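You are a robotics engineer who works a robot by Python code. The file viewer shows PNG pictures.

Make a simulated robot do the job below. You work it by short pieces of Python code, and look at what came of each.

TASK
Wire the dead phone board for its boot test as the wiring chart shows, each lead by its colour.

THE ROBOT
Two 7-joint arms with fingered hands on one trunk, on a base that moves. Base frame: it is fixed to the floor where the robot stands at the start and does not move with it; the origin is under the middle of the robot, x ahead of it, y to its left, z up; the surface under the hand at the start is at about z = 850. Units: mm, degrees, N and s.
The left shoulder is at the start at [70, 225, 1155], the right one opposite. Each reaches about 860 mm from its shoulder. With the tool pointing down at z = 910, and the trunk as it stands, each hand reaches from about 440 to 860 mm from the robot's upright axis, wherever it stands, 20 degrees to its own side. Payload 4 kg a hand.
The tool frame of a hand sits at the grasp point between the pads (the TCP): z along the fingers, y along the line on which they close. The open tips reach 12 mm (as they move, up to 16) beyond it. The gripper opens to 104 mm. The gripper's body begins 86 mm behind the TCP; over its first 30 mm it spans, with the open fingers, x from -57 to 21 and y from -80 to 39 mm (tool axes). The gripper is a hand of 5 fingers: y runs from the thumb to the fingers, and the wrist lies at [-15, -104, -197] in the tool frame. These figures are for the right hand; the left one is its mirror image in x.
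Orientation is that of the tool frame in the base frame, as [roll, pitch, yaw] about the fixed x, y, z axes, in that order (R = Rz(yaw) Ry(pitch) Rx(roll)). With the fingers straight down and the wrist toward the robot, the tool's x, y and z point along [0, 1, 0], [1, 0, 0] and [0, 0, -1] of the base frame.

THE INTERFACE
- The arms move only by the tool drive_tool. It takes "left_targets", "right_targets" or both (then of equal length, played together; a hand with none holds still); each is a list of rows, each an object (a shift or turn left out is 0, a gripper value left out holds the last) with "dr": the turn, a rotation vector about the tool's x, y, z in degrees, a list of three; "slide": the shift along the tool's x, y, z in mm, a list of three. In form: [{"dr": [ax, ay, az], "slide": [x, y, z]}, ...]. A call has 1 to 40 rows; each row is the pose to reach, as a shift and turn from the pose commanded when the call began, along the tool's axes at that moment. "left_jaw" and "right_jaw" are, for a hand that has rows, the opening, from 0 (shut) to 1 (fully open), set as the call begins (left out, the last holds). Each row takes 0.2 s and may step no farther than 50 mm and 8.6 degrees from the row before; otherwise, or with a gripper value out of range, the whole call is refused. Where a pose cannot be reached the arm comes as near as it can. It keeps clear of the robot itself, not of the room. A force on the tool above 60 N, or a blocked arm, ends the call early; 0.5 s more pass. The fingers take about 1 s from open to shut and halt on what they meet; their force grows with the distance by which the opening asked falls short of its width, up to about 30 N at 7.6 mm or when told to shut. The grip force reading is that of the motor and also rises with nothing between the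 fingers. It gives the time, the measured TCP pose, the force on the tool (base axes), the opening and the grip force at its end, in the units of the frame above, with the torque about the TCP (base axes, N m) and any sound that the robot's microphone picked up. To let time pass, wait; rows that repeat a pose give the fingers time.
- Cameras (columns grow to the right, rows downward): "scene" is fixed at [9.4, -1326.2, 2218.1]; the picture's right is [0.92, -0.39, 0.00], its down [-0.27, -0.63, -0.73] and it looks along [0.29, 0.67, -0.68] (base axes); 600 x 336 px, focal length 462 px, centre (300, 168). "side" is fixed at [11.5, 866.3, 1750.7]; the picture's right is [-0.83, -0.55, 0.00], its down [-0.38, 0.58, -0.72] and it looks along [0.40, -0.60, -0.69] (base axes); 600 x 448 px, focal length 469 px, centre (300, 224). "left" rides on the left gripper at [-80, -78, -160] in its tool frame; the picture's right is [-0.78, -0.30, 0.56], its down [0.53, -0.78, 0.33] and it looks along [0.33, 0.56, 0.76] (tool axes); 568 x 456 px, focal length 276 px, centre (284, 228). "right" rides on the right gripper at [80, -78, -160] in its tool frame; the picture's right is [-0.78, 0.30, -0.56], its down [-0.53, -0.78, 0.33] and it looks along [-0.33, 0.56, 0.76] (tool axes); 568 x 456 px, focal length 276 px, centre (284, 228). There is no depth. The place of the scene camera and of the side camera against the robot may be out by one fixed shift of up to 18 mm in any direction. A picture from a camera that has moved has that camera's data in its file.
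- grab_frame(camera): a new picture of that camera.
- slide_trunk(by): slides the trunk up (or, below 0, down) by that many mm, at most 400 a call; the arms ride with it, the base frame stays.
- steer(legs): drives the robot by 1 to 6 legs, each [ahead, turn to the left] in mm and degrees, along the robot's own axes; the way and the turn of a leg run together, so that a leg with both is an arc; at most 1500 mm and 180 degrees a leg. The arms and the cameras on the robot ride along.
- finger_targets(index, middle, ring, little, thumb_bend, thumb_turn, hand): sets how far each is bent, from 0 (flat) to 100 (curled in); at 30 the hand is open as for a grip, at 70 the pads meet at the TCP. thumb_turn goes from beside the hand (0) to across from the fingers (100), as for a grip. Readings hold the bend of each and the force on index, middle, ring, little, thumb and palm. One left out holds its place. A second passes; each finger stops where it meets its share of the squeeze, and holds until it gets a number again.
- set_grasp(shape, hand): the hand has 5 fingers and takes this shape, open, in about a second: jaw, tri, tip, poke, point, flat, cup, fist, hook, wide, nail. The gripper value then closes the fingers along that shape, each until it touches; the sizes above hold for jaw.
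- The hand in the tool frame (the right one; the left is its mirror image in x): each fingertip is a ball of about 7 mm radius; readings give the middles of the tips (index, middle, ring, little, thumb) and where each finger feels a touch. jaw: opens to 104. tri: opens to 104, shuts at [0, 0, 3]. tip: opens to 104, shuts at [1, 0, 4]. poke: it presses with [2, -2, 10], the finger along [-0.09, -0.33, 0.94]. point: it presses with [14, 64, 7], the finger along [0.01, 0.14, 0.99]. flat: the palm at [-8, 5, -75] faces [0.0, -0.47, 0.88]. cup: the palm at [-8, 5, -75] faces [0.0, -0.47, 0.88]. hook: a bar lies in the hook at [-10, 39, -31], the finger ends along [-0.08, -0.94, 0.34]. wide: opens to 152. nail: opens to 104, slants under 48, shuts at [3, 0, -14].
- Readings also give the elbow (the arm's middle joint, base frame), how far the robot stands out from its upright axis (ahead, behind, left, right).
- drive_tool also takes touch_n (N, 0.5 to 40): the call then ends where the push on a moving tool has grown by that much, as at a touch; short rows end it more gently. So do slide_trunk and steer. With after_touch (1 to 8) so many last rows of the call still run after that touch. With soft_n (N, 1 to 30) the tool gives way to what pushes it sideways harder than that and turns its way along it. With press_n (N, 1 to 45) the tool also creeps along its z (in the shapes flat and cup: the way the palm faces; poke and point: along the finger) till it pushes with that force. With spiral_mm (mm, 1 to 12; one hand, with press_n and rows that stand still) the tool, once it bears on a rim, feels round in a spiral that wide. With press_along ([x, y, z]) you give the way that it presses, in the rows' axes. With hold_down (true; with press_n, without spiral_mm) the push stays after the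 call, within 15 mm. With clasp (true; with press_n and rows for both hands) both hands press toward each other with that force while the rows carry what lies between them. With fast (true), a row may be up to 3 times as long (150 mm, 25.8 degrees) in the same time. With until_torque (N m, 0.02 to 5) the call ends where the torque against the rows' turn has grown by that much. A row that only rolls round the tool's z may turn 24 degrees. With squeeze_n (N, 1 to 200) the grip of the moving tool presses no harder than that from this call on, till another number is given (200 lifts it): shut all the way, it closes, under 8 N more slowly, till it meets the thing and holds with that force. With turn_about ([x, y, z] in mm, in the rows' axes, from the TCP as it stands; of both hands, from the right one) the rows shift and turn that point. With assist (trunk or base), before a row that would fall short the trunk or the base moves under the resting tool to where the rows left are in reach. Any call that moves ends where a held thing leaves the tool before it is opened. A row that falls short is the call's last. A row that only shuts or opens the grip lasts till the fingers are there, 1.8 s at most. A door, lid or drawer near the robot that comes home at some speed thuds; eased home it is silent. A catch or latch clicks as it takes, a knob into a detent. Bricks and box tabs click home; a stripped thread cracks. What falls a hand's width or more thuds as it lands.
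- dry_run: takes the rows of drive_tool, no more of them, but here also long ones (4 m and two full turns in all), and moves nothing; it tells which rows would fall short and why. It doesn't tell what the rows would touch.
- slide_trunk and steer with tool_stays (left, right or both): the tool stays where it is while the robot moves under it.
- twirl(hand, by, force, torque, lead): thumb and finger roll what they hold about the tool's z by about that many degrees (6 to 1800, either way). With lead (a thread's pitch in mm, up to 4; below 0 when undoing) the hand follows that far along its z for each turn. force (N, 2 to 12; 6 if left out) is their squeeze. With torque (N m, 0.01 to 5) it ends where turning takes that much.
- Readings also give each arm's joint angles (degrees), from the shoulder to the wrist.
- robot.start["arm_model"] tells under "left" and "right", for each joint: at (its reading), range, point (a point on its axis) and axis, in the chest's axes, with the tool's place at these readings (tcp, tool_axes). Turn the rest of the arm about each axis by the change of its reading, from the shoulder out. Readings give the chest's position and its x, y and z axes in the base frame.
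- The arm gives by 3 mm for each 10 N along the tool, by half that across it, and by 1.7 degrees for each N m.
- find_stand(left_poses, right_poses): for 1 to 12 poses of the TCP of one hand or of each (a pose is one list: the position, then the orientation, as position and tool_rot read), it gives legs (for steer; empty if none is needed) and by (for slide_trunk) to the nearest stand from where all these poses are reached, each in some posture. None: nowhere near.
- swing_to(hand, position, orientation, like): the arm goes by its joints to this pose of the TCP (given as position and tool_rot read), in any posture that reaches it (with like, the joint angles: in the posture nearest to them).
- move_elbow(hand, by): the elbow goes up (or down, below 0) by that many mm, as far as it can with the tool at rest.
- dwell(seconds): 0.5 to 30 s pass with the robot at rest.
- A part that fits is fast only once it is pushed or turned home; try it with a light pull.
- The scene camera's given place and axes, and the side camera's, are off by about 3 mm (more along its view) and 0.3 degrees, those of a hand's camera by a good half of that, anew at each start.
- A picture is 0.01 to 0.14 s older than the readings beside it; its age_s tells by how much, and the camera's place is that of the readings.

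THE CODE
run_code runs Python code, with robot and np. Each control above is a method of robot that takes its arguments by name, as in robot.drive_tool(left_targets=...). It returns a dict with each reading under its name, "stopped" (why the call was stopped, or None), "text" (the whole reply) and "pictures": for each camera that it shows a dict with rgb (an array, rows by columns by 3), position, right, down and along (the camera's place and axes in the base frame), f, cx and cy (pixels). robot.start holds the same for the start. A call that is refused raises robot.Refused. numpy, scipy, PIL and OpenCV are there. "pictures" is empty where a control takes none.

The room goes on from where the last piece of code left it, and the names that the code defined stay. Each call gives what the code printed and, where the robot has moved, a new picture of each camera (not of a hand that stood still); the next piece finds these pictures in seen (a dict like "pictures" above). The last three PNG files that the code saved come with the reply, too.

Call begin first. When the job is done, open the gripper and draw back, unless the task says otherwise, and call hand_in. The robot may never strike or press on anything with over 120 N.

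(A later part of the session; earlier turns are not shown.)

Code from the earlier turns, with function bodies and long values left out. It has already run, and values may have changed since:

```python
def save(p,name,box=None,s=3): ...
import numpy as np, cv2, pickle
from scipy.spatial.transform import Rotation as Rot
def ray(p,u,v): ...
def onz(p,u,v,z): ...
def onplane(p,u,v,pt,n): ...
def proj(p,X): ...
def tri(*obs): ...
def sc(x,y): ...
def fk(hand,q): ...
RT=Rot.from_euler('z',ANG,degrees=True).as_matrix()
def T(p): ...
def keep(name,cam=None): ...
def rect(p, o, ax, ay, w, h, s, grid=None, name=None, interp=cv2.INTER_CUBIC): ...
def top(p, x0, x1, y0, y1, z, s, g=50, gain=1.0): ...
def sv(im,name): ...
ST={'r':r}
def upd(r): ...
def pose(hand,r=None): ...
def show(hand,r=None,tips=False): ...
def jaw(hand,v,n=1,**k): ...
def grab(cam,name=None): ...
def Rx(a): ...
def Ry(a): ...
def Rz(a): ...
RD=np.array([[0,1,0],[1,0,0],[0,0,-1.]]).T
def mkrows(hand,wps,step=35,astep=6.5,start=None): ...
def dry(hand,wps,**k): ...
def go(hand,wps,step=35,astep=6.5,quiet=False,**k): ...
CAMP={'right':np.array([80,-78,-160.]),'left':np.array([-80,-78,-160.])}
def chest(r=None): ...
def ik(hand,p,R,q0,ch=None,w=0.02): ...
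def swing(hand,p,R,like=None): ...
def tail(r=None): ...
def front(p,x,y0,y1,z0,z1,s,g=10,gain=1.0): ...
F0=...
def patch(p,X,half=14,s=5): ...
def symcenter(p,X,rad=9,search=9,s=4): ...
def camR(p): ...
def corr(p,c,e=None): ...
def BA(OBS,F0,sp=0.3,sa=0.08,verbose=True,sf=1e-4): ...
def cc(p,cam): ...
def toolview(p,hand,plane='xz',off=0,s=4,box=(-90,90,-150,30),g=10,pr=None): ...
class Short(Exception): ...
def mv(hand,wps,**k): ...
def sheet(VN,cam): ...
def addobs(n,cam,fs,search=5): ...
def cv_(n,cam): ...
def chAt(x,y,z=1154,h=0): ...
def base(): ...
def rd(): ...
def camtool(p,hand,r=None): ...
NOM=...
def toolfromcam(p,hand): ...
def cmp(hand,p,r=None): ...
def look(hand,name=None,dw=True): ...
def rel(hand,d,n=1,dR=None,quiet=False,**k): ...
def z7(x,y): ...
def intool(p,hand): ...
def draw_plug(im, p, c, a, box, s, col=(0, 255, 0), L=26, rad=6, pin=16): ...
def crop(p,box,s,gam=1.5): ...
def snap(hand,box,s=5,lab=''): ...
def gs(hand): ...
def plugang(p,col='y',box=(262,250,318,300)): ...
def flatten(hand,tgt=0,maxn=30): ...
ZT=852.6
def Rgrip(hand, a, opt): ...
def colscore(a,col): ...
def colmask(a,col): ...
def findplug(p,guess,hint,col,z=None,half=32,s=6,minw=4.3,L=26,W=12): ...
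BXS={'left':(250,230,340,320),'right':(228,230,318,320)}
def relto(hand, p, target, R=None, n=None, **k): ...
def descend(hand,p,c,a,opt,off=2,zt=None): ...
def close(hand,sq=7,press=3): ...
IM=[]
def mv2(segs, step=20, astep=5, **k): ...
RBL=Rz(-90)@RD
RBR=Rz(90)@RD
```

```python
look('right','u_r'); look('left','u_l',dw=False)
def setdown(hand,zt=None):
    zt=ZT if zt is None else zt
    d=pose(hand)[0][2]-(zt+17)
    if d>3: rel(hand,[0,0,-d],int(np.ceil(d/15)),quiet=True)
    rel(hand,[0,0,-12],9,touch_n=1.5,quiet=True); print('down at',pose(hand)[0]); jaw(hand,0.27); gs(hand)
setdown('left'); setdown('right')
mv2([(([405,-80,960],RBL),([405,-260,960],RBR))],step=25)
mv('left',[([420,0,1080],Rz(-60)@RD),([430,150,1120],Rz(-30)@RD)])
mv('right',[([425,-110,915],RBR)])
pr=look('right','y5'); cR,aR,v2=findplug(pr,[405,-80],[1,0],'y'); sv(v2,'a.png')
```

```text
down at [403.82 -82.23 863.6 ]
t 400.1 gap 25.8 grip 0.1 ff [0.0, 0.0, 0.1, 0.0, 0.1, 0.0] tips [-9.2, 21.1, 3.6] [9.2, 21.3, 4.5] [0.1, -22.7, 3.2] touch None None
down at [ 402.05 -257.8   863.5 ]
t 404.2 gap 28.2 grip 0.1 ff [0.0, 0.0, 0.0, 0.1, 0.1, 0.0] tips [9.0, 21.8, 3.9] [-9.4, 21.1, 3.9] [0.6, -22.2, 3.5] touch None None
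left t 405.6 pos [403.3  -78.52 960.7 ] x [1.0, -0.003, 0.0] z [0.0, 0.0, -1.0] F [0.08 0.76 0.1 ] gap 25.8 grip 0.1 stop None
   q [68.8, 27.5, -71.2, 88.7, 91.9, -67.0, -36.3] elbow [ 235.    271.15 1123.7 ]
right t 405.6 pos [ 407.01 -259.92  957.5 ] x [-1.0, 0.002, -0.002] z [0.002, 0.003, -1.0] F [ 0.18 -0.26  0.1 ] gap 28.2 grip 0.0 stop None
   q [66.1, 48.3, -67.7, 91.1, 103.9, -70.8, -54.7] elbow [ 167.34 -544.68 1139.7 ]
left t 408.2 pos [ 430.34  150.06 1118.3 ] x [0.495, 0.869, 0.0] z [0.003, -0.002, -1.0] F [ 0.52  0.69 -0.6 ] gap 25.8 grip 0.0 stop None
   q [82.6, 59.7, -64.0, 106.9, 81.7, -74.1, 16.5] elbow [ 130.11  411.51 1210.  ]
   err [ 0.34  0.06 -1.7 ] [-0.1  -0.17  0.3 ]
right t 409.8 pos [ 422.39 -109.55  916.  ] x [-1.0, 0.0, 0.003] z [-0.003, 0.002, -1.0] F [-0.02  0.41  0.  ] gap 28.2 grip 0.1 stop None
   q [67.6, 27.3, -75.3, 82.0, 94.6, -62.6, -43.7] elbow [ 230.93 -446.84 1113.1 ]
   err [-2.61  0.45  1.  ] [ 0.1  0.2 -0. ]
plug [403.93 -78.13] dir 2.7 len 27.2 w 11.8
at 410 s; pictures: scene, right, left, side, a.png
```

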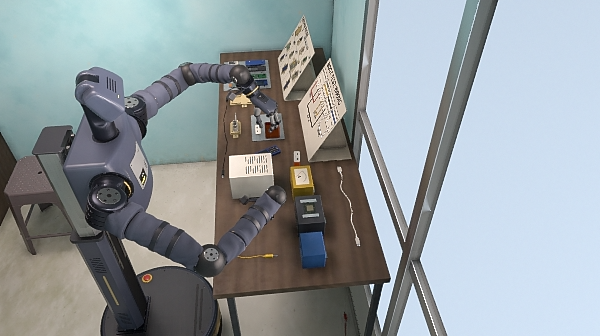

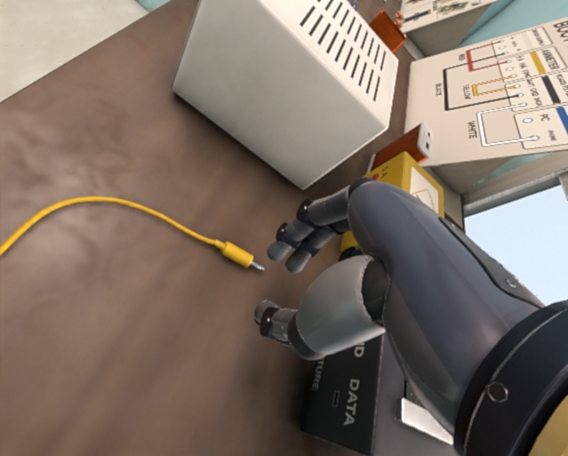

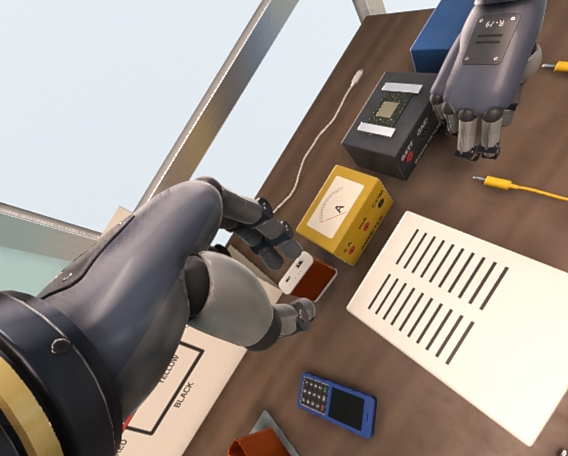

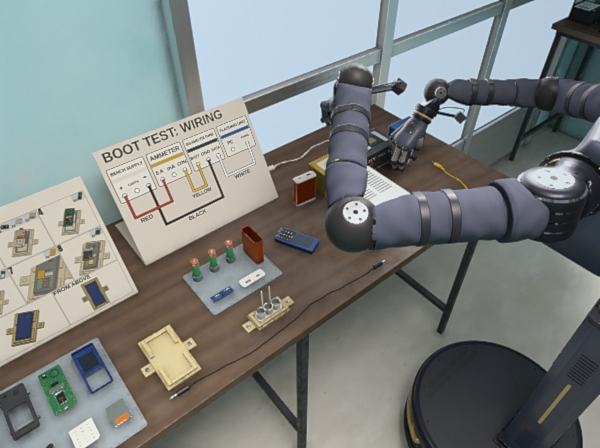

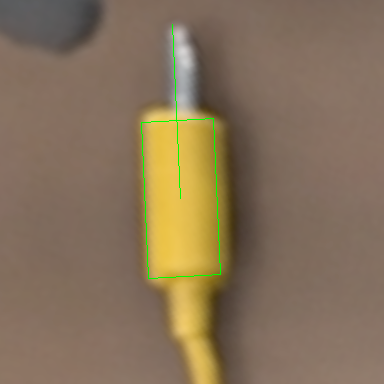

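```python
def caps(chain,n=4):
    out=[]
    for a,b in zip(chain[:-1],chain[1:]):
        a=np.array(a,float);b=np.array(b,float); m=max(2,int(np.linalg.norm(b[:3]-a[:3])/7))
        out+=[a+(b-a)*t for t in np.linspace(0,1,m)]
    return out
def handmodel(hand,flat=False,op=0):
    P_={'thumb':[(0,-13-op,3,7),(0,-26-op,-17,8),(1,-33-op/2,-50,11),(8,-30,-80,15),(6,-30,-95,15)],
        'index':[(9,9+op,4,7),(9,19+op,-8,8),(10,28+op,-34,8),(12,29,-83,10)],
        'middle':[(-9,9+op,4,7),(-9,24+op,-8,8),(-10,40+op,-34,8),(-9,32,-85,10)],
        'ring':[(-29,28,-83,10),(-31,62,-52,8),(-32,85,-16,7)] if flat else [(-29,28,-83,10),(-29,18,-39,8),(-27,-2,-43,8),(-25,-7,-58,7)],
        'little':[(-46,20,-84,10),(-49,52,-60,8),(-51,71,-32,7)] if flat else [(-46,20,-84,10),(-45,14,-48,8),(-38,-3,-50,8),(-36,-8,-63,7)],
        'palm1':[(8,22,-88,13),(2,-30,-112,18)],'palm2':[(-44,15,-88,13),(-40,-30,-108,18)],'palm3':[(-18,25,-88,13),(-18,-30,-112,20)],
        'wrist':[(-15,-55,-133,38),(-15,-104,-197,46)],'cam':[(80,-78,-160,22),(86,-86,-172,22)],'brk':[(80,-85,-170,9),(15,-78,-162,9)]}
    S_=[];N=[]
    for k,ch in P_.items():
        c=caps(ch); S_+=c; N+=[k]*len(c)
    S_=np.array(S_)
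    if hand=='left': S_[:,0]*=-1
    return S_,N
BOX={'table':([207,-400,822],[815,1250,ZT]),'supply':([272,34,850],[443,164,979]),'ammeter':([517,-5,850],[597,121,934]),'fixture':([517,-185,850],[617,-44,929]),'clamps':([535,-160,925],[600,-70,939]),'flash':([517,-323,850],[598,-222,929]),'bank':([530,138,850],[560,205,946]),'wall':([835,-3000,0],[900,3000,3000]),'floor':([-2000,-3000,-100],[2000,3000,0]),
 'case':([430,395,850],[500,430,935]),'cells':([480,440,850],[510,575,925]),'jig':([275,420,850],[315,565,935]),
 'legR':([235,-392,0],[280,-346,825]),'legL':([235,392,0],[280,438,825]),'legRb':([745,-392,0],[795,-346,825]),'legLb':([745,392,0],[795,438,825]),'brR':([235,-385,100],[795,-353,260]),'brL':([235,399,100],[795,431,260])}
for i in range(7): BOX['chart%d'%i]=([608+i*24,222,850],[805,645,850+(i+1)*42])
def sdist(S_,N):
    best=[]
    for k,(a,b) in BOX.items():
        a=np.array(a);b=np.array(b); q=np.maximum(a-S_[:,:3],S_[:,:3]-b)
        d=np.linalg.norm(np.maximum(q,0),axis=1)+np.minimum(q.max(1),0)-S_[:,3]; i=d.argmin(); best.append((round(float(d[i]),1),N[i],k))
    return sorted(best)
def world(hand,p,R,flat=False,op=0,pts=None):
    S_,N=handmodel(hand,flat,op); W=S_.copy(); W[:,:3]=S_[:,:3]@R.T+np.array(p)
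    if pts is not None:
        c=caps([np.r_[pts[1],62],np.r_[pts[3],56]]); c2=caps([np.r_[pts[3],56],np.r_[pts[5],44]])
        W=np.vstack([W,c[::3],c2[::3]]); N=N+['upper']*len(c[::3])+['fore']*len(c2[::3])
    return W,N
def clear(hand,p,R,flat=False,op=0,arm=True,q0=None,ch=None,n=3):
    pts=None;q=None;e=0
    if arm: q,e,pts=ik(hand,p,R,ST['r'][hand+'_joint angles'] if q0 is None else q0,ch)
    W,N=world(hand,p,R,flat,op,pts)
    return sdist(W,N)[:n],(None if q is None else np.round(q).tolist()),round(e,1),W
def between(W1,W2):
    D_=np.linalg.norm(W1[:,None,:3]-W2[None,:,:3],axis=2)-W1[:,None,3]-W2[None,:,3]; return round(float(D_.min()),1)
def campic(hand,p,R):
    C_=R@NOM[hand]; return {'position':np.array(p)+R@CAMP[hand],'right':C_[:,0],'down':C_[:,1],'along':C_[:,2],'f':276.4,'cx':284.,'cy':228.}
for ro in (25,30,35,40):
    R_=Rx(ro)@RBR; tcp=F0['COM']-np.array([15,0,0])-R_@np.array([0,-3,5.])
    print('COM R',ro,clear('right',tcp,R_,True)[:3])
    R_=Rx(-ro)@RBL; tcp=F0['A5']-np.array([15,0,0])-R_@np.array([0,-3,5.])
    print('A5 L',ro,clear('left',tcp,R_,True,n=4)[:3],clear('left',tcp-[20,0,0],R_,True,arm=False)[0])
R_=Rx(32)@RBR; tcp=F0['COM']-np.array([33,0,0])-R_@np.array([0,-3,5.]); WR=clear('right',tcp,R_,True)[3]
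for cp in ([470,230,1030],[460,260,1050],[470,200,1020]):
  for yaw in (-60,-70,-80):
    for pit in (-40,-50):
        RL=Rz(yaw)@Ry(pit)@RD; tp=np.array(cp)-RL@CAMP['left']; c=clear('left',tp,RL,n=1)
        print(cp,yaw,pit,np.round(tp),proj(campic('left',tp,RL),F0['COM']).round(),c[:3],between(c[3],WR))
```

```text
COM R 25 ([(-3.1, 'middle', 'ammeter'), (6.9, 'thumb', 'fixture'), (18.0, 'wrist', 'clamps')], [61.0, 1.0, -59.0, 38.0, 111.0, -60.0, -81.0], np.float64(0.0))
A5 L 25 ([(-2.9, 'middle', 'ammeter'), (9.9, 'wrist', 'bank'), (27.1, 'thumb', 'table'), (36.2, 'thumb', 'supply')], [57.0, 26.0, -42.0, 39.0, 111.0, -86.0, -94.0], np.float64(0.0)) [(4.7, 'ring', 'ammeter'), (16.2, 'thumb', 'supply'), (17.0, 'palm2', 'bank')]
COM R 30 ([(-3.1, 'middle', 'ammeter'), (5.6, 'thumb', 'fixture'), (9.0, 'wrist', 'clamps')], [59.0, 1.0, -55.0, 36.0, 114.0, -62.0, -86.0], np.float64(0.0))
A5 L 30 ([(-2.9, 'middle', 'ammeter'), (1.7, 'wrist', 'bank'), (26.2, 'thumb', 'table'), (36.2, 'thumb', 'supply')], [57.0, 25.0, -39.0, 33.0, 112.0, -89.0, -98.0], np.float64(0.1)) [(10.5, 'ring', 'ammeter'), (10.6, 'palm2', 'bank'), (16.2, 'thumb', 'supply')]
COM R 35 ([(-2.9, 'middle', 'ammeter'), (-0.4, 'wrist', 'clamps'), (4.9, 'thumb', 'fixture')], [58.0, 1.0, -51.0, 33.0, 117.0, -63.0, -91.0], np.float64(0.0))
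A5 L 35 ([(-4.6, 'wrist', 'bank'), (-2.6, 'middle', 'ammeter'), (25.4, 'thumb', 'table'), (36.6, 'thumb', 'supply')], [58.0, 22.0, -36.0, 25.0, 114.0, -92.0, -103.0], np.float64(0.1)) [(3.6, 'palm2', 'bank'), (16.0, 'ring', 'ammeter'), (16.8, 'thumb', 'supply')]
COM R 40 ([(-9.6, 'wrist', 'clamps'), (-5.7, 'wrist', 'fixture'), (-2.8, 'middle', 'ammeter')], [57.0, -1.0, -48.0, 29.0, 120.0, -66.0, -97.0], np.float64(0.0))
A5 L 40 ([(-7.5, 'wrist', 'bank'), (-2.5, 'middle', 'ammeter'), (24.6, 'thumb', 'table'), (37.2, 'index', 'supply')], [63.0, 18.0, -34.0, 9.0, 114.0, -98.0, -112.0], np.float64(0.9)) [(-3.4, 'palm2', 'bank'), (17.2, 'index', 'supply'), (17.3, 'middle', 'ammeter')]
[470, 230, 1030] -60 -40 [621. 129. 958.] [512. 216.] ([(20.9, 'thumb', 'ammeter')], [62.0, 22.0, -29.0, 23.0, 115.0, -69.0, -93.0], np.float64(0.1)) 86.6
[470, 230, 1030] -60 -50 [626. 120. 987.] [560. 269.] ([(41.6, 'thumb', 'ammeter')], [62.0, 20.0, -23.0, 20.0, 119.0, -72.0, -98.0], np.float64(0.1)) 91.0
[470, 230, 1030] -70 -40 [601. 105. 958.] [456. 238.] ([(6.0, 'thumb', 'ammeter')], [70.0, 17.0, -32.0, 8.0, 115.0, -80.0, -102.0], np.float64(2.9)) 55.2
[470, 230, 1030] -70 -50 [604.  95. 987.] [496. 289.] ([(34.3, 'thumb', 'ammeter')], [69.0, 17.0, -31.0, 7.0, 124.0, -82.0, -104.0], np.float64(4.6)) 61.2
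[470, 230, 1030] -80 -40 [577.  84. 958.] [411. 260.] ([(5.9, 'thumb', 'ammeter')], [70.0, 16.0, -38.0, 7.0, 119.0, -87.0, -104.0], np.float64(8.8)) 23.3
[470, 230, 1030] -80 -50 [579.  74. 987.] [445. 311.] ([(34.0, 'thumb', 'ammeter')], [69.0, 15.0, -30.0, 7.0, 121.0, -90.0, -104.0], np.float64(10.7)) 33.8
[460, 260, 1050] -60 -40 [611. 159. 978.] [507. 217.] ([(36.9, 'thumb', 'bank')], [61.0, 27.0, -29.0, 29.0, 115.0, -70.0, -89.0], np.float64(0.1)) 101.7
[460, 260, 1050] -60 -50 [ 616.  150. 1007.] [554. 270.] ([(47.7, 'little', 'chart3')], [60.0, 25.0, -22.0, 27.0, 119.0, -73.0, -93.0], np.float64(0.1)) 108.2
[460, 260, 1050] -70 -40 [591. 135. 978.] [452. 239.] ([(26.5, 'thumb', 'bank')], [67.0, 22.0, -31.0, 18.0, 115.0, -81.0, -96.0], np.float64(0.1)) 70.0
[460, 260, 1050] -70 -50 [ 594.  125. 1007.] [491. 291.] ([(49.2, 'thumb', 'bank')], [68.0, 21.0, -25.0, 13.0, 120.0, -85.0, -100.0], np.float64(0.3)) 78.5
[460, 260, 1050] -80 -40 [567. 114. 978.] [408. 262.] ([(17.7, 'thumb', 'bank')], [71.0, 19.0, -35.0, 8.0, 116.0, -91.0, -102.0], np.float64(3.3)) 40.8
[460, 260, 1050] -80 -50 [ 569.  104. 1007.] [441. 312.] ([(44.3, 'thumb', 'bank')], [71.0, 18.0, -31.0, 7.0, 122.0, -94.0, -103.0], np.float64(5.1)) 53.6
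[470, 200, 1020] -60 -40 [621.  99. 948.] [506. 230.] ([(5.7, 'thumb', 'ammeter')], [59.0, 21.0, -29.0, 28.0, 114.0, -65.0, -91.0], np.float64(0.1)) 72.0
[470, 200, 1020] -60 -50 [626.  90. 977.] [553. 285.] ([(28.6, 'thumb', 'ammeter')], [59.0, 19.0, -22.0, 26.0, 118.0, -67.0, -96.0], np.float64(0.1)) 77.6
[470, 200, 1020] -70 -40 [601.  75. 948.] [453. 251.] ([(-3.9, 'thumb', 'ammeter')], [66.0, 16.0, -31.0, 13.0, 114.0, -77.0, -100.0], np.float64(0.3)) 45.6
[470, 200, 1020] -70 -50 [604.  65. 977.] [492. 304.] ([(24.4, 'thumb', 'ammeter')], [68.0, 14.0, -26.0, 8.0, 120.0, -80.0, -104.0], np.float64(1.4)) 52.2
[470, 200, 1020] -80 -40 [577.  54. 948.] [409. 273.] ([(-4.1, 'thumb', 'ammeter')], [70.0, 13.0, -46.0, 7.0, 127.0, -85.0, -104.0], np.float64(6.0)) 20.1
[470, 200, 1020] -80 -50 [579.  44. 977.] [443. 325.] ([(24.0, 'thumb', 'ammeter')], [69.0, 13.0, -35.0, 7.0, 126.0, -87.0, -105.0], np.float64(8.0)) 24.3
at 410 s; pictures: none, as the robot has not moved
```

```python
mv('right',[([385,-110,920],RBR)],quiet=True)
upd(robot.steer(legs=[[40,0]])); print(base())
pr=look('right','y5'); cR,aR,v2=findplug(pr,[404,-78],[1,0],'y')
descend('right',pr,cR,aR,'B',2); close('right')
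rel('right',[0,0,25],3,quiet=True); gs('right')
IM=[v2[:360,:360]]; snap('right',BXS['right'],4)
def flatten(hand,maxn=20):
    last=None
    for i in range(maxn):
        r=upd(robot.finger_targets(ring=0,little=0,hand=hand)); b=r[hand+'_bend'][2:4]
        if r['stopped'] or r[hand+'_finger forces'][4]<2 or (max(b)<20 and b==last): break
        last=b
    print('flat',i,b,r[hand+'_fingertips'][2:4]); gs(hand)
flatten('right'); snap('right',BXS['right'],4); sv(np.hstack(IM),'a.png')
```

```text
[-84.1  -87.78   0.2 ]
plug [404.47 -78.  ] dir 2.1 len 27.5 w 11.8
target [402.47 -78.07] at [402.76 -80.16 861.5 ]
t 417.4 gap 28.3 grip 0.1 ff [0.0, 0.1, 0.0, 0.1, 0.2, 0.0] tips [9.0, 21.8, 3.9] [-9.4, 21.1, 3.9] [0.6, -22.2, 3.5] touch None stopped in row 7 (right hand): the force on the tool changed by as much as was asked; the commanded pose now lies on the row's line, as far along as the tool got
t 419.6 gap 2.6 grip 6.6 ff [4.4, 3.5, 0.1, 0.0, 10.2, 0.1] tips [9.1, 6.1, 3.8] [-9.5, 6.7, 3.6] [0.0, -14.6, 4.4] touch [[9.2, 3.2, 6.3], [-8.7, 2.3, 6.2], None, None, [-0.1, -10.7, 6.8]] None
t 420.7 gap 2.7 grip 7.0 ff [4.2, 3.7, 0.1, 0.0, 8.0, 0.0] tips [9.1, 6.1, 3.8] [-9.5, 6.7, 3.6] [0.0, -14.6, 4.4] touch [[8.8, 2.9, 6.0], [-9.0, 1.8, 6.1], None, None, [0.1, -9.5, 4.5]] None
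flat 17 [4.0, 10.0] [[-31.8, 92.8, -20.0], [-51.8, 71.5, -32.3]]
t 440.9 gap 8.6 grip 6.8 ff [3.8, 3.2, 0.2, 0.0, 6.9, 0.0] tips [9.9, 7.4, 5.5] [-9.0, 6.4, 4.2] [0.7, -14.6, 3.7] touch [[8.2, 2.0, 5.9], [-8.3, 2.0, 6.0], None, None, [-0.4, -8.2, 4.9]] None
at 441 s; pictures: scene, right, left, side, a.png
```

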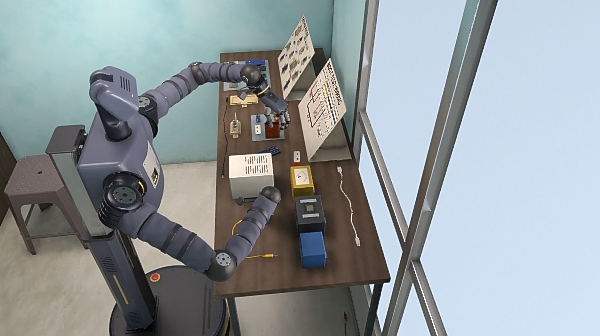

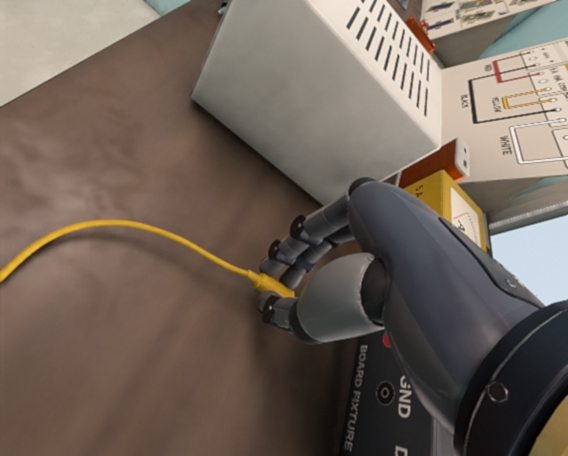

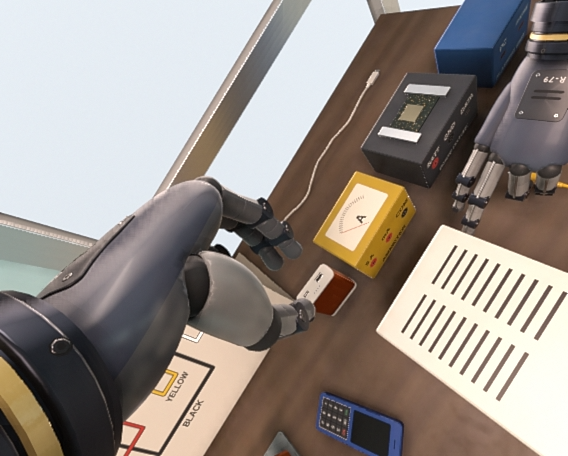

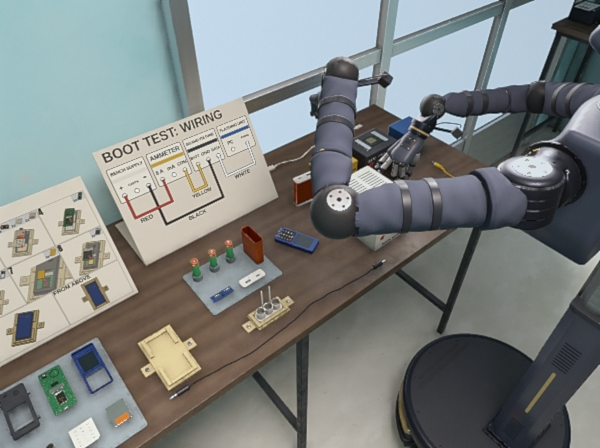

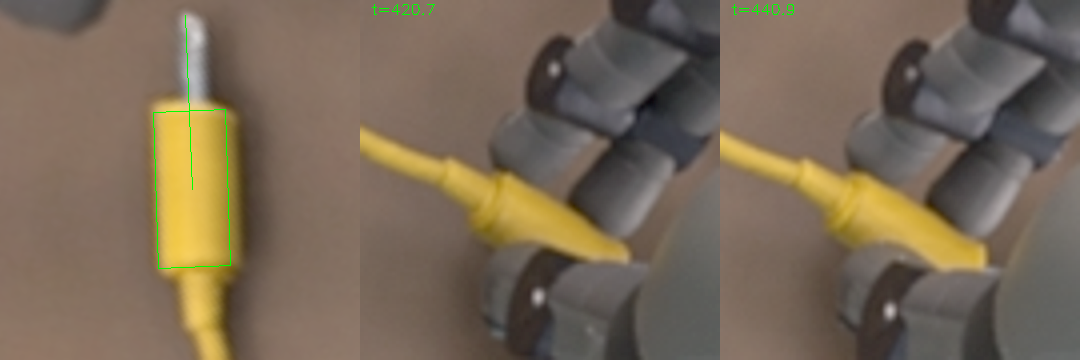

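```python
def pathclear(hand,wps,flat=False,op=0,ignore=()):
    pa,Ra=pose(hand); worst=[]
    for p,R in wps:
        p=np.array(p,float); rv=Rot.from_matrix(Ra.T@R).as_rotvec(); w=[]
        for t in np.linspace(0,1,8)[1:]:
            W,N=world(hand,pa+(p-pa)*t,Ra@Rot.from_rotvec(rv*t).as_matrix(),flat,op); w+=[x for x in sdist(W,N) if x[2] not in ignore][:1]
        worst.append(min(w)); pa,Ra=p,R
    return worst
RI=Rx(27)@RBR; PT=np.array([-30.5,-3.3,5.5])
tcp=F0['COM']-np.array([10,0,0])-RI@PT
wp=[([tcp[0]-5,-80,905],RI),([tcp[0],tcp[1],900],RI),(tcp,RI)]
print(tcp,pathclear('right',wp,True))
RL=Rz(-70)@Ry(-50)@RD; tp=np.array([465,260,1050])-RL@CAMP['left']
wl=[([540,170,1080],Rz(-55)@Ry(-30)@RD),(tp,RL)]; print(pathclear('left',wl))
mv('right',wp,step=15,astep=4); gs('right')
mv('left',wl)
pl=look('left','i1l'); pr=look('right','i1r',dw=False)
def box_at(p,X,h): 
    u,v=proj(p,np.array(X,float)); return (int(u-h),int(v-h),int(u+h),int(v+h))
def mark(im,p,X,box,s,col=(255,0,0),r=5):
    u=((proj(p,np.array(X,float))-np.array(box[:2]))*s); cv2.drawMarker(im,(int(round(u[0])),int(round(u[1]))),col,cv2.MARKER_CROSS,2*r,1)
def ticks(im,box,s,g=5):
    for u in range(int(np.ceil(box[0]/g)*g),box[2],g): x=int((u-box[0])*s); cv2.line(im,(x,0),(x,6),(0,255,255),1); cv2.putText(im,str(u),(x-10,17),0,0.33,(0,255,255),1)
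    for v in range(int(np.ceil(box[1]/g)*g),box[3],g): y=int((v-box[1])*s); cv2.line(im,(0,y),(6,y),(0,255,255),1); cv2.putText(im,str(v),(8,y+4),0,0.33,(0,255,255),1)
def plugview(p,X,rear,a,h=35,s=10,marks=()):
    b=box_at(p,X,h); im=crop(p,b,s,1.3)
    if rear is not None: draw_plug(im,p,rear,a,b,s,L=27,pin=16)
    for m in marks: mark(im,p,m,b,s)
    ticks(im,b,s); return im
P0,R0=pr['tool']; rear=P0+R0@np.array([12.5,-3.3,5.5]); a=-R0[:,0]
sv(np.hstack([plugview(pl,F0['COM']-[20,0,0],rear,a,marks=[F0['COM'],F0['mA']]),plugview(pr,P0,rear,a)]),'a.png')
```

```text
[476.94  15.7  895.45] [(21.0, 'ring', 'ammeter'), (13.5, 'ring', 'ammeter'), (9.4, 'ring', 'ammeter')]
[(117.6, 'thumb', 'supply'), (51.5, 'thumb', 'bank')]
right t 444.3 pos [477.73  16.41 894.1 ] x [-1.0, -0.003, -0.0] z [-0.002, 0.451, -0.893] F [-0.21  0.67 -0.5 ] gap 8.5 grip 7.1 stop None
   q [54.7, 13.4, -64.3, 65.1, 109.0, -50.4, -68.3] elbow [ 260.01 -370.75 1042.8 ]
   err [ 0.79  0.71 -1.35] [-0.2 -0.   0.2]
t 444.3 gap 8.5 grip 7.1 ff [3.6, 3.2, 0.1, 0.1, 7.0, 0.0] tips [9.9, 7.4, 5.5] [-9.0, 6.4, 4.2] [0.7, -14.6, 3.7] touch [[8.3, 2.1, 6.1], [-9.3, 2.1, 5.5], None, None, [0.2, -9.0, 5.1]] None
left t 447.6 pos [ 599.62  122.77 1006.2 ] x [0.941, 0.339, -0.002] z [0.259, -0.722, -0.641] F [ 0.18 -0.26 -0.7 ] gap 25.8 grip 0.0 stop None
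   q [55.1, 32.9, -37.9, 43.8, 136.1, -72.1, -90.9] elbow [ 230.7   303.43 1076.7 ]
   err [ 0.38 -2.31 -0.71] [-0.13  0.06 -0.2 ]
at 448 s; pictures: scene, right, left, side, a.png
```

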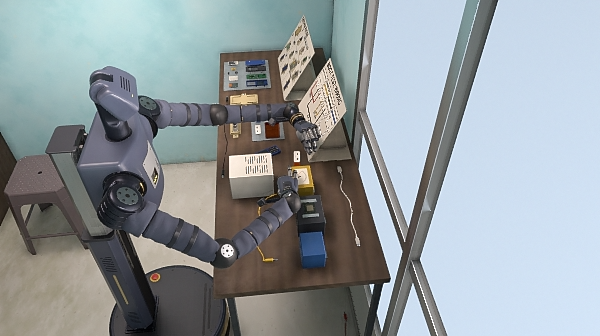

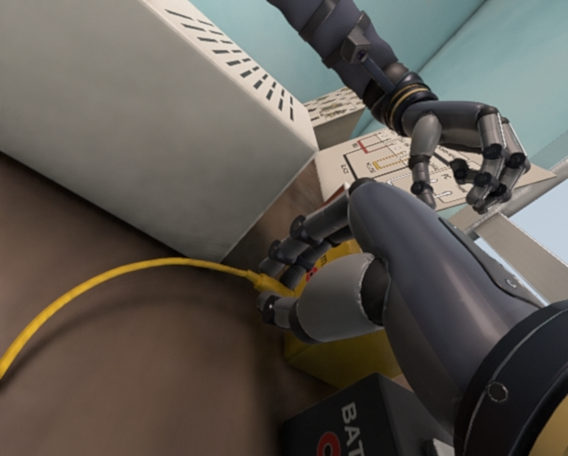

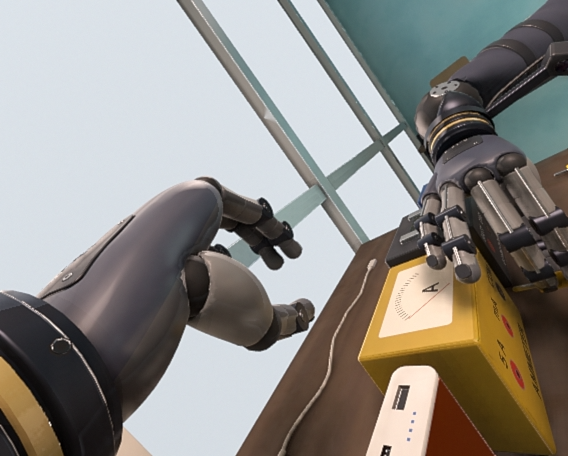

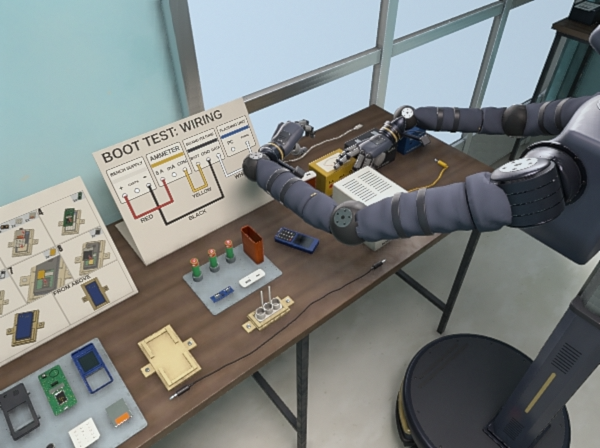

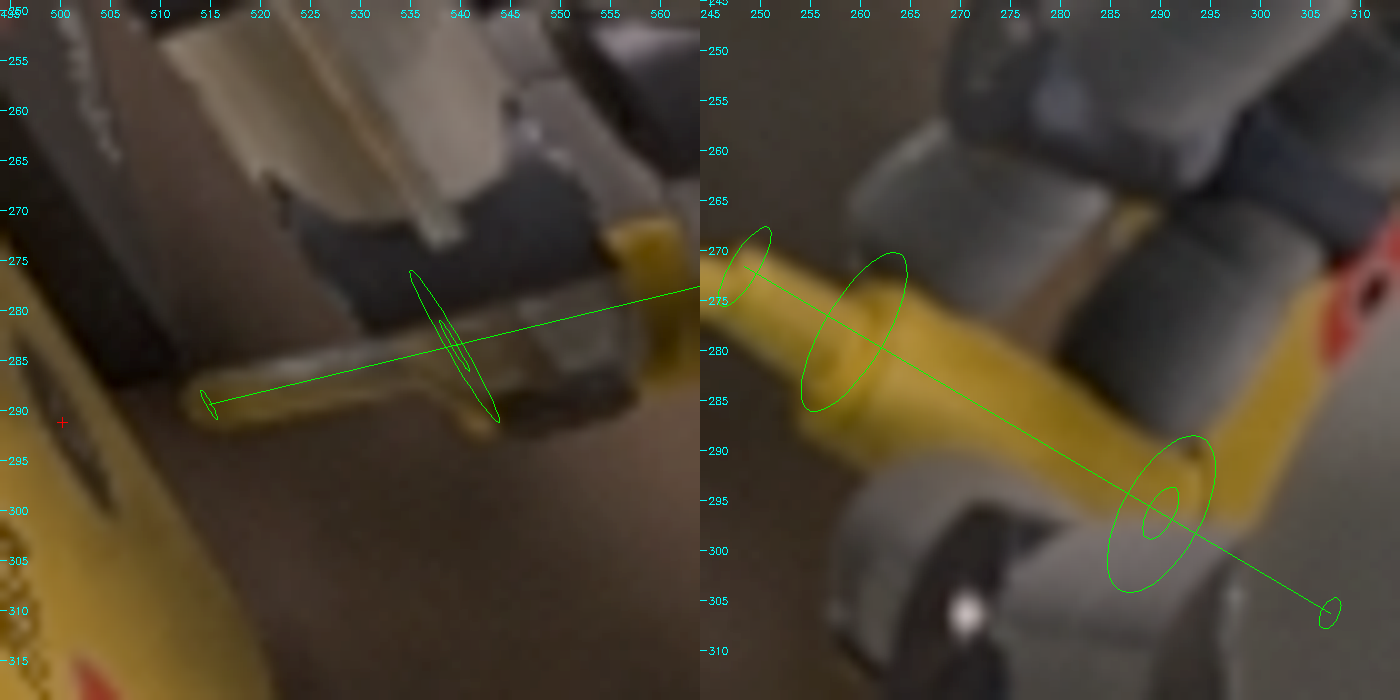

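```python
print('mA pred',proj(pr,F0['mA']),'BATT pred',proj(pr,F0['BATT']))
tip=P0+R0@PT; print('tip',tip,'socket',F0['COM'])
d=F0['COM']-tip; rel('right',[5,d[1],d[2]],1,quiet=True)
def push(hand,dx,n,tn,**k):
    x0=pose(hand)[0].copy(); r=rel(hand,[dx,0,0],n,touch_n=tn,quiet=True,**k)
    print('moved',pose(hand)[0]-x0,'at',pose(hand)[0],'F',RT.T@np.array(r[hand+'_wrist_force']),'| stop' if r['stopped'] else '| free', [l for l in r['text'].split('\n') if 'heard' in l])
    if r['stopped'] and 'as much as was asked' not in r['stopped']: print(r['stopped'])
    gs(hand); return r
push('right',14,14,3.0)
pl=look('left','i2l'); pr=look('right','i2r',dw=False); print('F',RT.T@np.array(ST['r']['right_mean force']))
P0,R0=pr['tool']; rear=P0+R0@np.array([12.5,-3.3,5.5]); a=-R0[:,0]
sv(np.hstack([plugview(pl,F0['COM']-[15,0,0],None,a,marks=[F0['COM'],F0['mA']]),plugview(pr,P0,rear,a)]),'a.png')
```

```text
mA pred [313.7  273.67] BATT pred [332.26 450.13]
tip [507.61  16.24 888.18] socket [517.44  15.26 889.05]
moved [8.29 0.28 0.4 ] at [491.32  15.51 896.7 ] F [-0.54  0.04  0.2 ] | stop []
t 452.4 gap 8.4 grip 6.7 ff [4.0, 3.2, 0.1, 0.0, 6.8, 0.1] tips [9.9, 7.4, 5.5] [-9.0, 6.4, 4.2] [0.7, -14.6, 3.7] touch [[10.4, 1.3, 5.9], [-8.8, 1.8, 5.9], None, None, [1.0, -8.8, 5.9]] stopped in row 13 (right hand): the force on the tool changed by as much as was asked; the commanded pose now lies on the row's line, as far along as the tool got
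F [-0.58  0.15 -0.12]
at 453 s; pictures: scene, right, side, a.png
```

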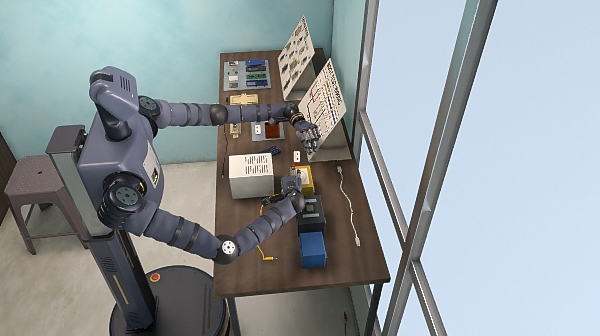

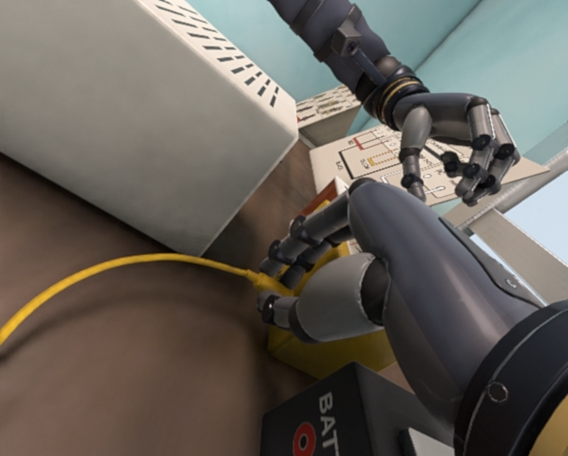

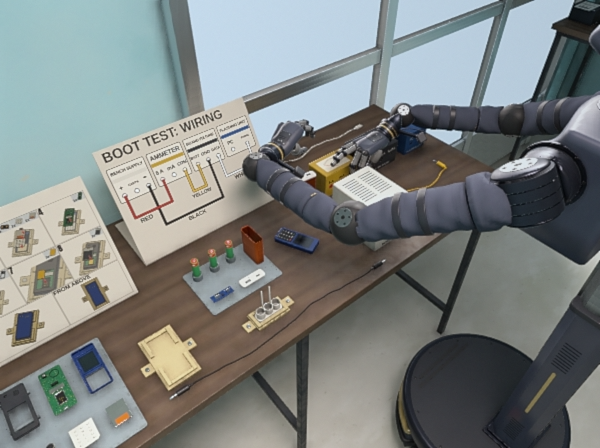

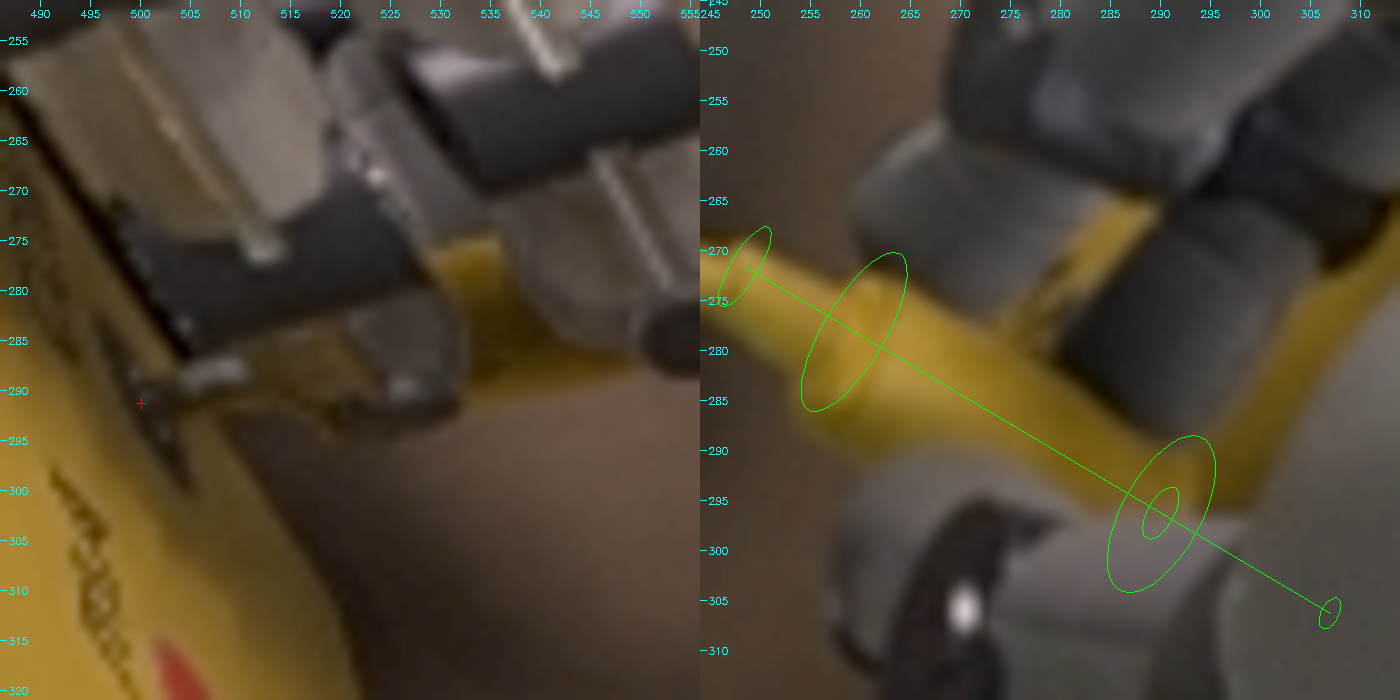

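```python
push('right',13,13,7.0)
pl=look('left','i3l'); pr=look('right','i3r',dw=False); print('F',RT.T@np.array(ST['r']['right_mean force'])); gs('right')
P0,R0=pr['tool']; rear=P0+R0@np.array([12.5,-3.3,5.5]); a=-R0[:,0]
sv(np.hstack([plugview(pl,F0['COM']-[15,0,0],None,a,marks=[F0['COM'],F0['mA']]),plugview(pr,P0,rear,a)]),'a.png')
```

```text
moved [ 9.72 -0.95 -1.1 ] at [500.82  14.91 895.9 ] F [-7.49 -1.18 -0.1 ] | free []
t 455.9 gap 7.2 grip 6.6 ff [3.4, 3.5, 0.0, 0.1, 6.8, 0.0] tips [9.9, 7.4, 5.5] [-8.9, 6.0, 3.4] [3.8, -13.4, 4.2] touch [[10.3, 1.6, 6.4], [-9.2, 0.9, 4.6], None, None, [3.9, -8.9, 6.3]] None
F [-7.39 -0.86  0.37]
t 456.4 gap 7.2 grip 6.4 ff [3.4, 3.5, 0.1, 0.0, 6.9, 0.0] tips [9.9, 7.4, 5.5] [-8.9, 6.0, 3.4] [3.8, -13.4, 4.2] touch [[10.7, 2.3, 5.7], [-9.0, 1.3, 6.5], None, None, [3.9, -8.8, 6.0]] None
at 456 s; pictures: scene, right, side, a.png
```

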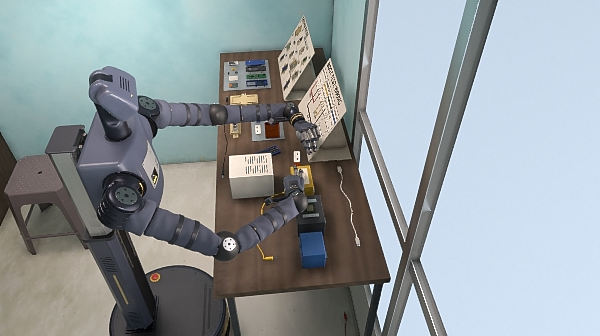

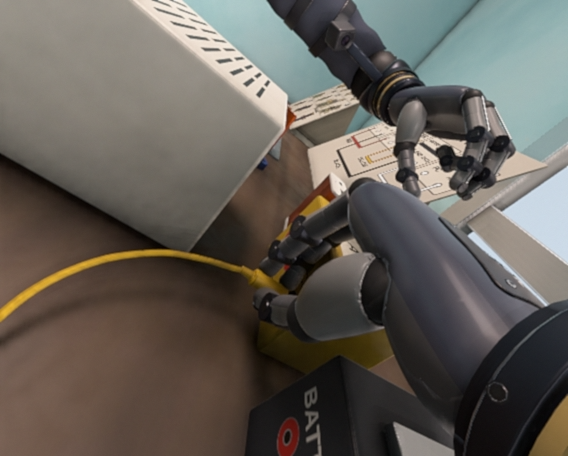

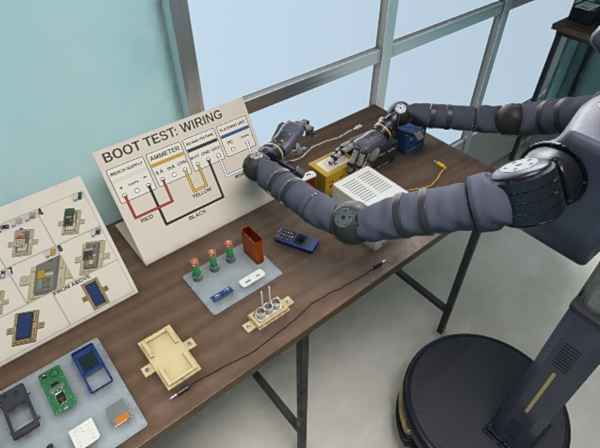

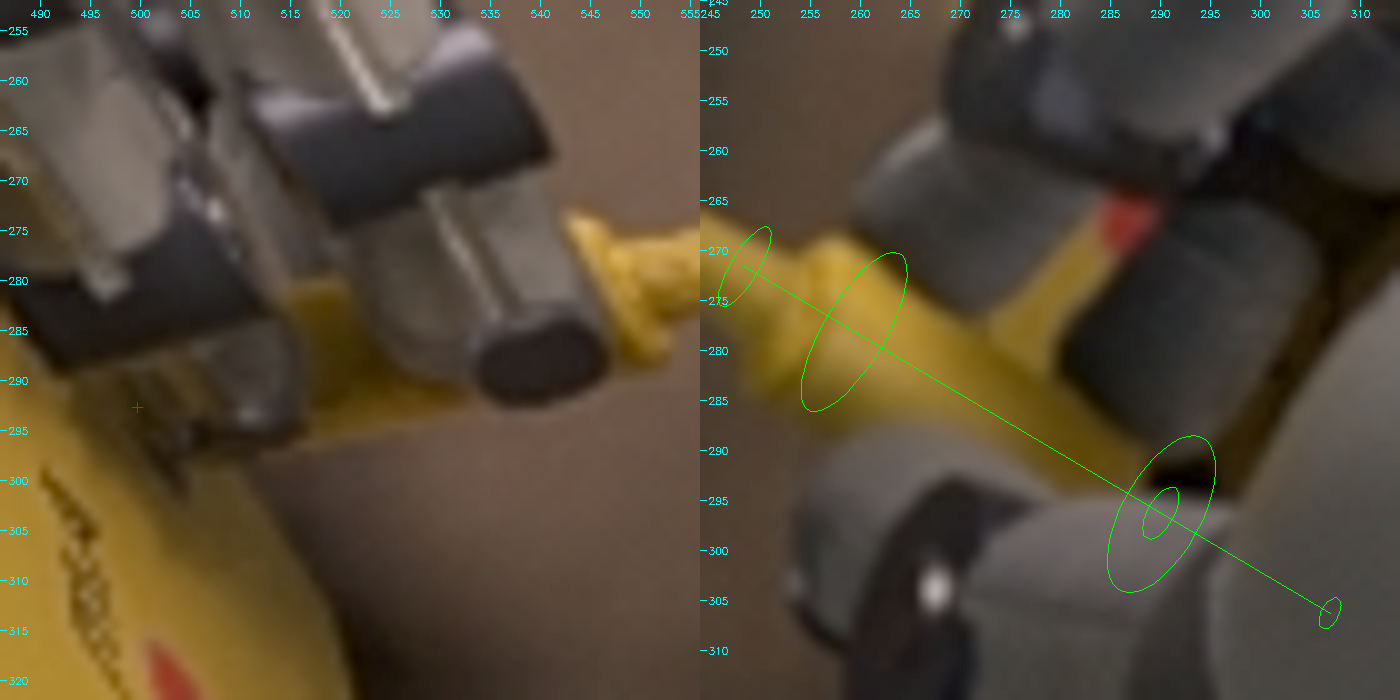

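```python
rel('right',[-2.5,0,0],1,quiet=True); show('right')
upd(robot.finger_targets(index=60,middle=60,thumb_bend=60,hand='right')); gs('right')
upd(robot.finger_targets(index=60,middle=60,hand='right')); gs('right'); show('right',tips=True)
rel('right',[-9,0,0],2,quiet=True)
pl=look('left','i4l'); pr=look('right','i4r',dw=False); show('right')
S_=F0['COM']; rear=S_-[27,0,0]
sv(np.hstack([plugview(pl,S_-[15,0,0],rear,[1,0,0]),plugview(pr,S_-[15,0,0],rear,[1,0,0])]),'a.png')
```

```text
right t 456.9 pos [500.59  14.31 896.1 ] x [-1.0, -0.005, 0.0] z [-0.002, 0.451, -0.893] F [-4.59 -0.07  0.6 ] gap 7.2 grip 7.0 stop None
   q [56.4, 10.2, -62.2, 57.3, 110.4, -54.0, -72.4] elbow [ 271.65 -353.62 1052.5 ]
t 458.1 gap 21.1 grip 1.2 ff [0.1, 2.3, 0.0, 0.0, 0.0, 0.0] tips [8.4, 13.7, 5.6] [-9.2, 12.1, 3.8] [1.4, -22.0, 2.6] touch [None, [-15.2, 30.7, -13.2], None, None, None] None
t 459.4 gap 27.2 grip 1.4 ff [0.0, 2.5, 0.0, 0.0, 0.0, 0.1] tips [6.2, 21.0, 4.8] [-9.9, 18.7, 4.3] [-0.5, -21.1, 3.5] touch [None, [-16.0, 35.7, -13.1], None, None, None] None
right t 459.4 pos [501.8   14.48 896.9 ] x [-1.0, -0.005, -0.003] z [0.001, 0.451, -0.893] F [-1.86 -1.1  -0.8 ] gap 27.2 grip 1.4 stop None
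   q [56.4, 10.2, -62.1, 57.2, 110.3, -54.0, -72.6] elbow [ 271.65 -353.62 1052.5 ]
   tips [[6.2, 21.0, 4.8], [-9.9, 18.7, 4.3], [-31.6, 93.1, -21.8], [-51.8, 71.5, -32.3], [-0.5, -21.1, 3.5]] bend [58.0, 61.0, 4.0, 10.0, 50.0, 100.0] ff [0.0, 2.5, 0.0, 0.0, 0.0, 0.1]
right t 460.8 pos [494.49  14.72 896.4 ] x [-1.0, -0.003, -0.002] z [-0.0, 0.449, -0.893] F [-0.92 -0.08  1.  ] gap 26.8 grip 0.0 stop None
   q [55.7, 11.1, -62.5, 59.7, 109.6, -53.0, -71.1] elbow [ 264.77 -358.79 1047.9 ]
at 461 s; pictures: scene, right, side, a.png
```

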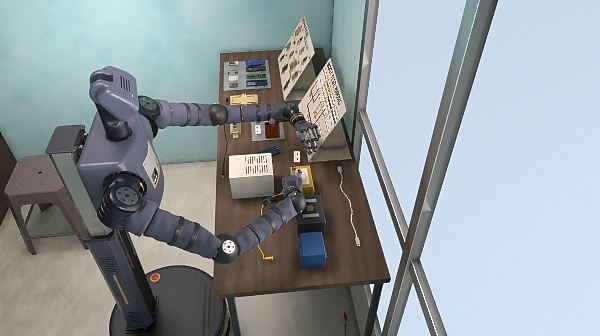

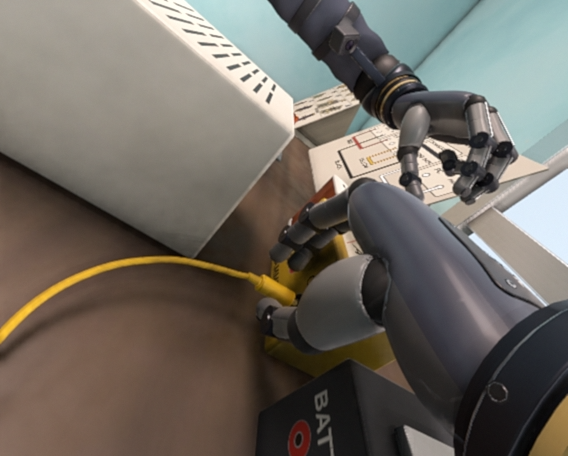

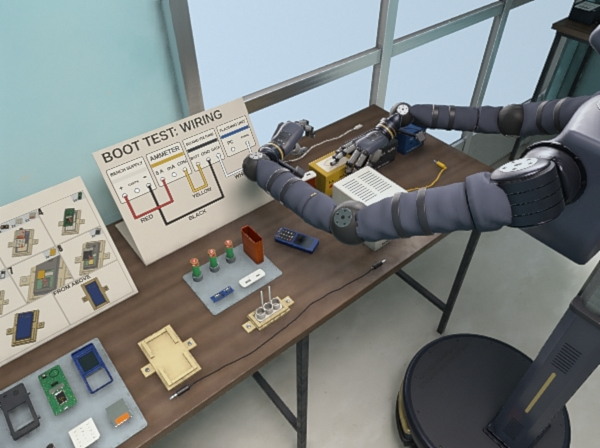

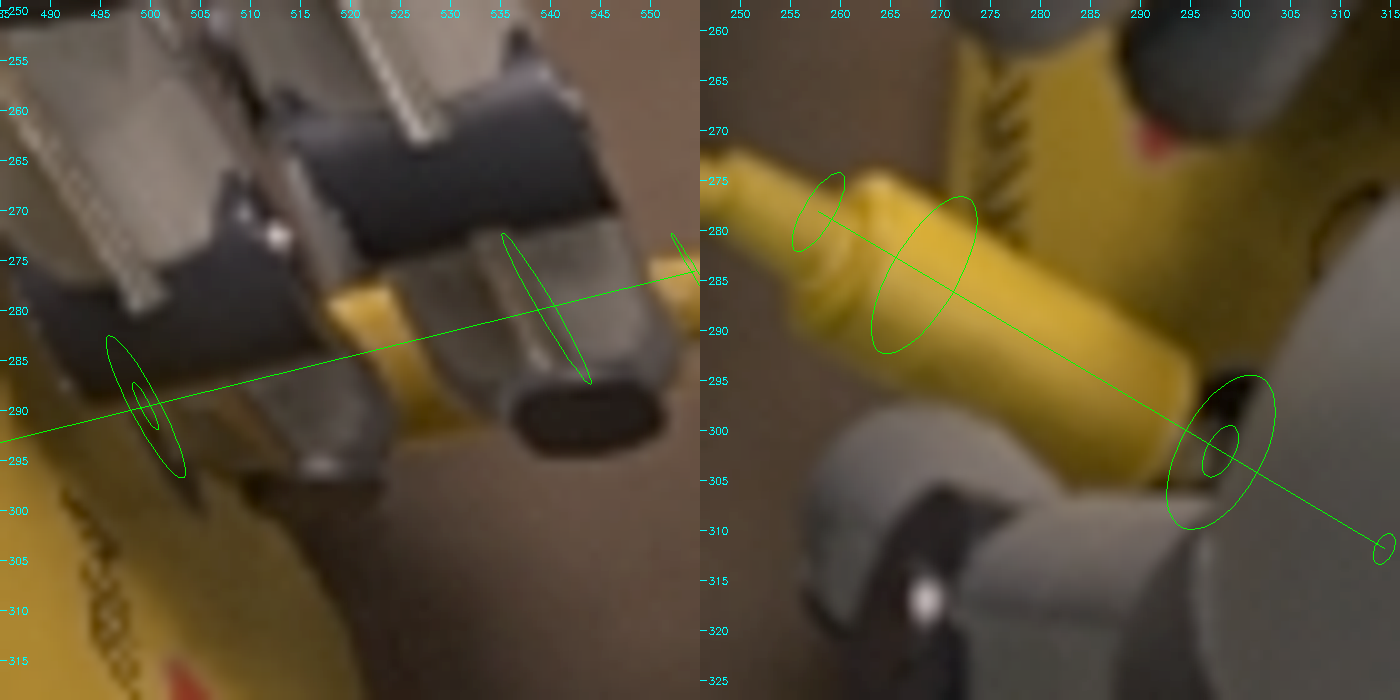

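```python
relto('right',pr,[488,pr['tool'][0][1],pr['tool'][0][2]],squeeze_n=14)
for i in range(3):
    upd(robot.finger_targets(index=80,middle=80,thumb_bend=80,hand='right')); gs('right')
    if ST['r']['right_finger forces'][4]>8: break
pr=look('right','i5r'); show('right',tips=True); print('F',RT.T@np.array(ST['r']['right_mean force']))
sv(plugview(pr,S_-[15,0,0],rear,[1,0,0]),'a.png')
```

```text
t 462.6 gap 1.0 grip 6.6 ff [5.1, 0.1, 0.0, 0.1, 8.2, 0.0] tips [6.8, 5.6, -0.1] [-10.4, 2.5, -3.7] [0.5, -9.2, 2.8] touch [[4.1, 5.5, 6.9], None, None, None, [0.8, -4.6, 5.7]] None
right t 463.1 pos [488.96  11.31 896.  ] x [-1.0, -0.002, -0.003] z [0.002, 0.448, -0.894] F [ 0.11 -5.73  1.3 ] gap 0.4 grip 6.6 stop None
   q [55.2, 12.3, -62.8, 62.1, 108.9, -52.3, -69.7] elbow [ 263.43 -365.92 1047.  ]
   tips [[6.8, 5.6, -0.1], [-9.9, 2.8, -4.8], [-32.5, 93.9, -21.4], [-54.4, 75.6, -35.5], [2.7, -7.4, 1.7]] bend [72.0, 74.0, 4.0, 0.0, 70.0, 100.0] ff [4.7, 0.1, 0.0, 0.0, 8.7, 0.0]
F [-0.34 -5.71  1.34]
at 463 s; pictures: scene, right, side, a.png
```

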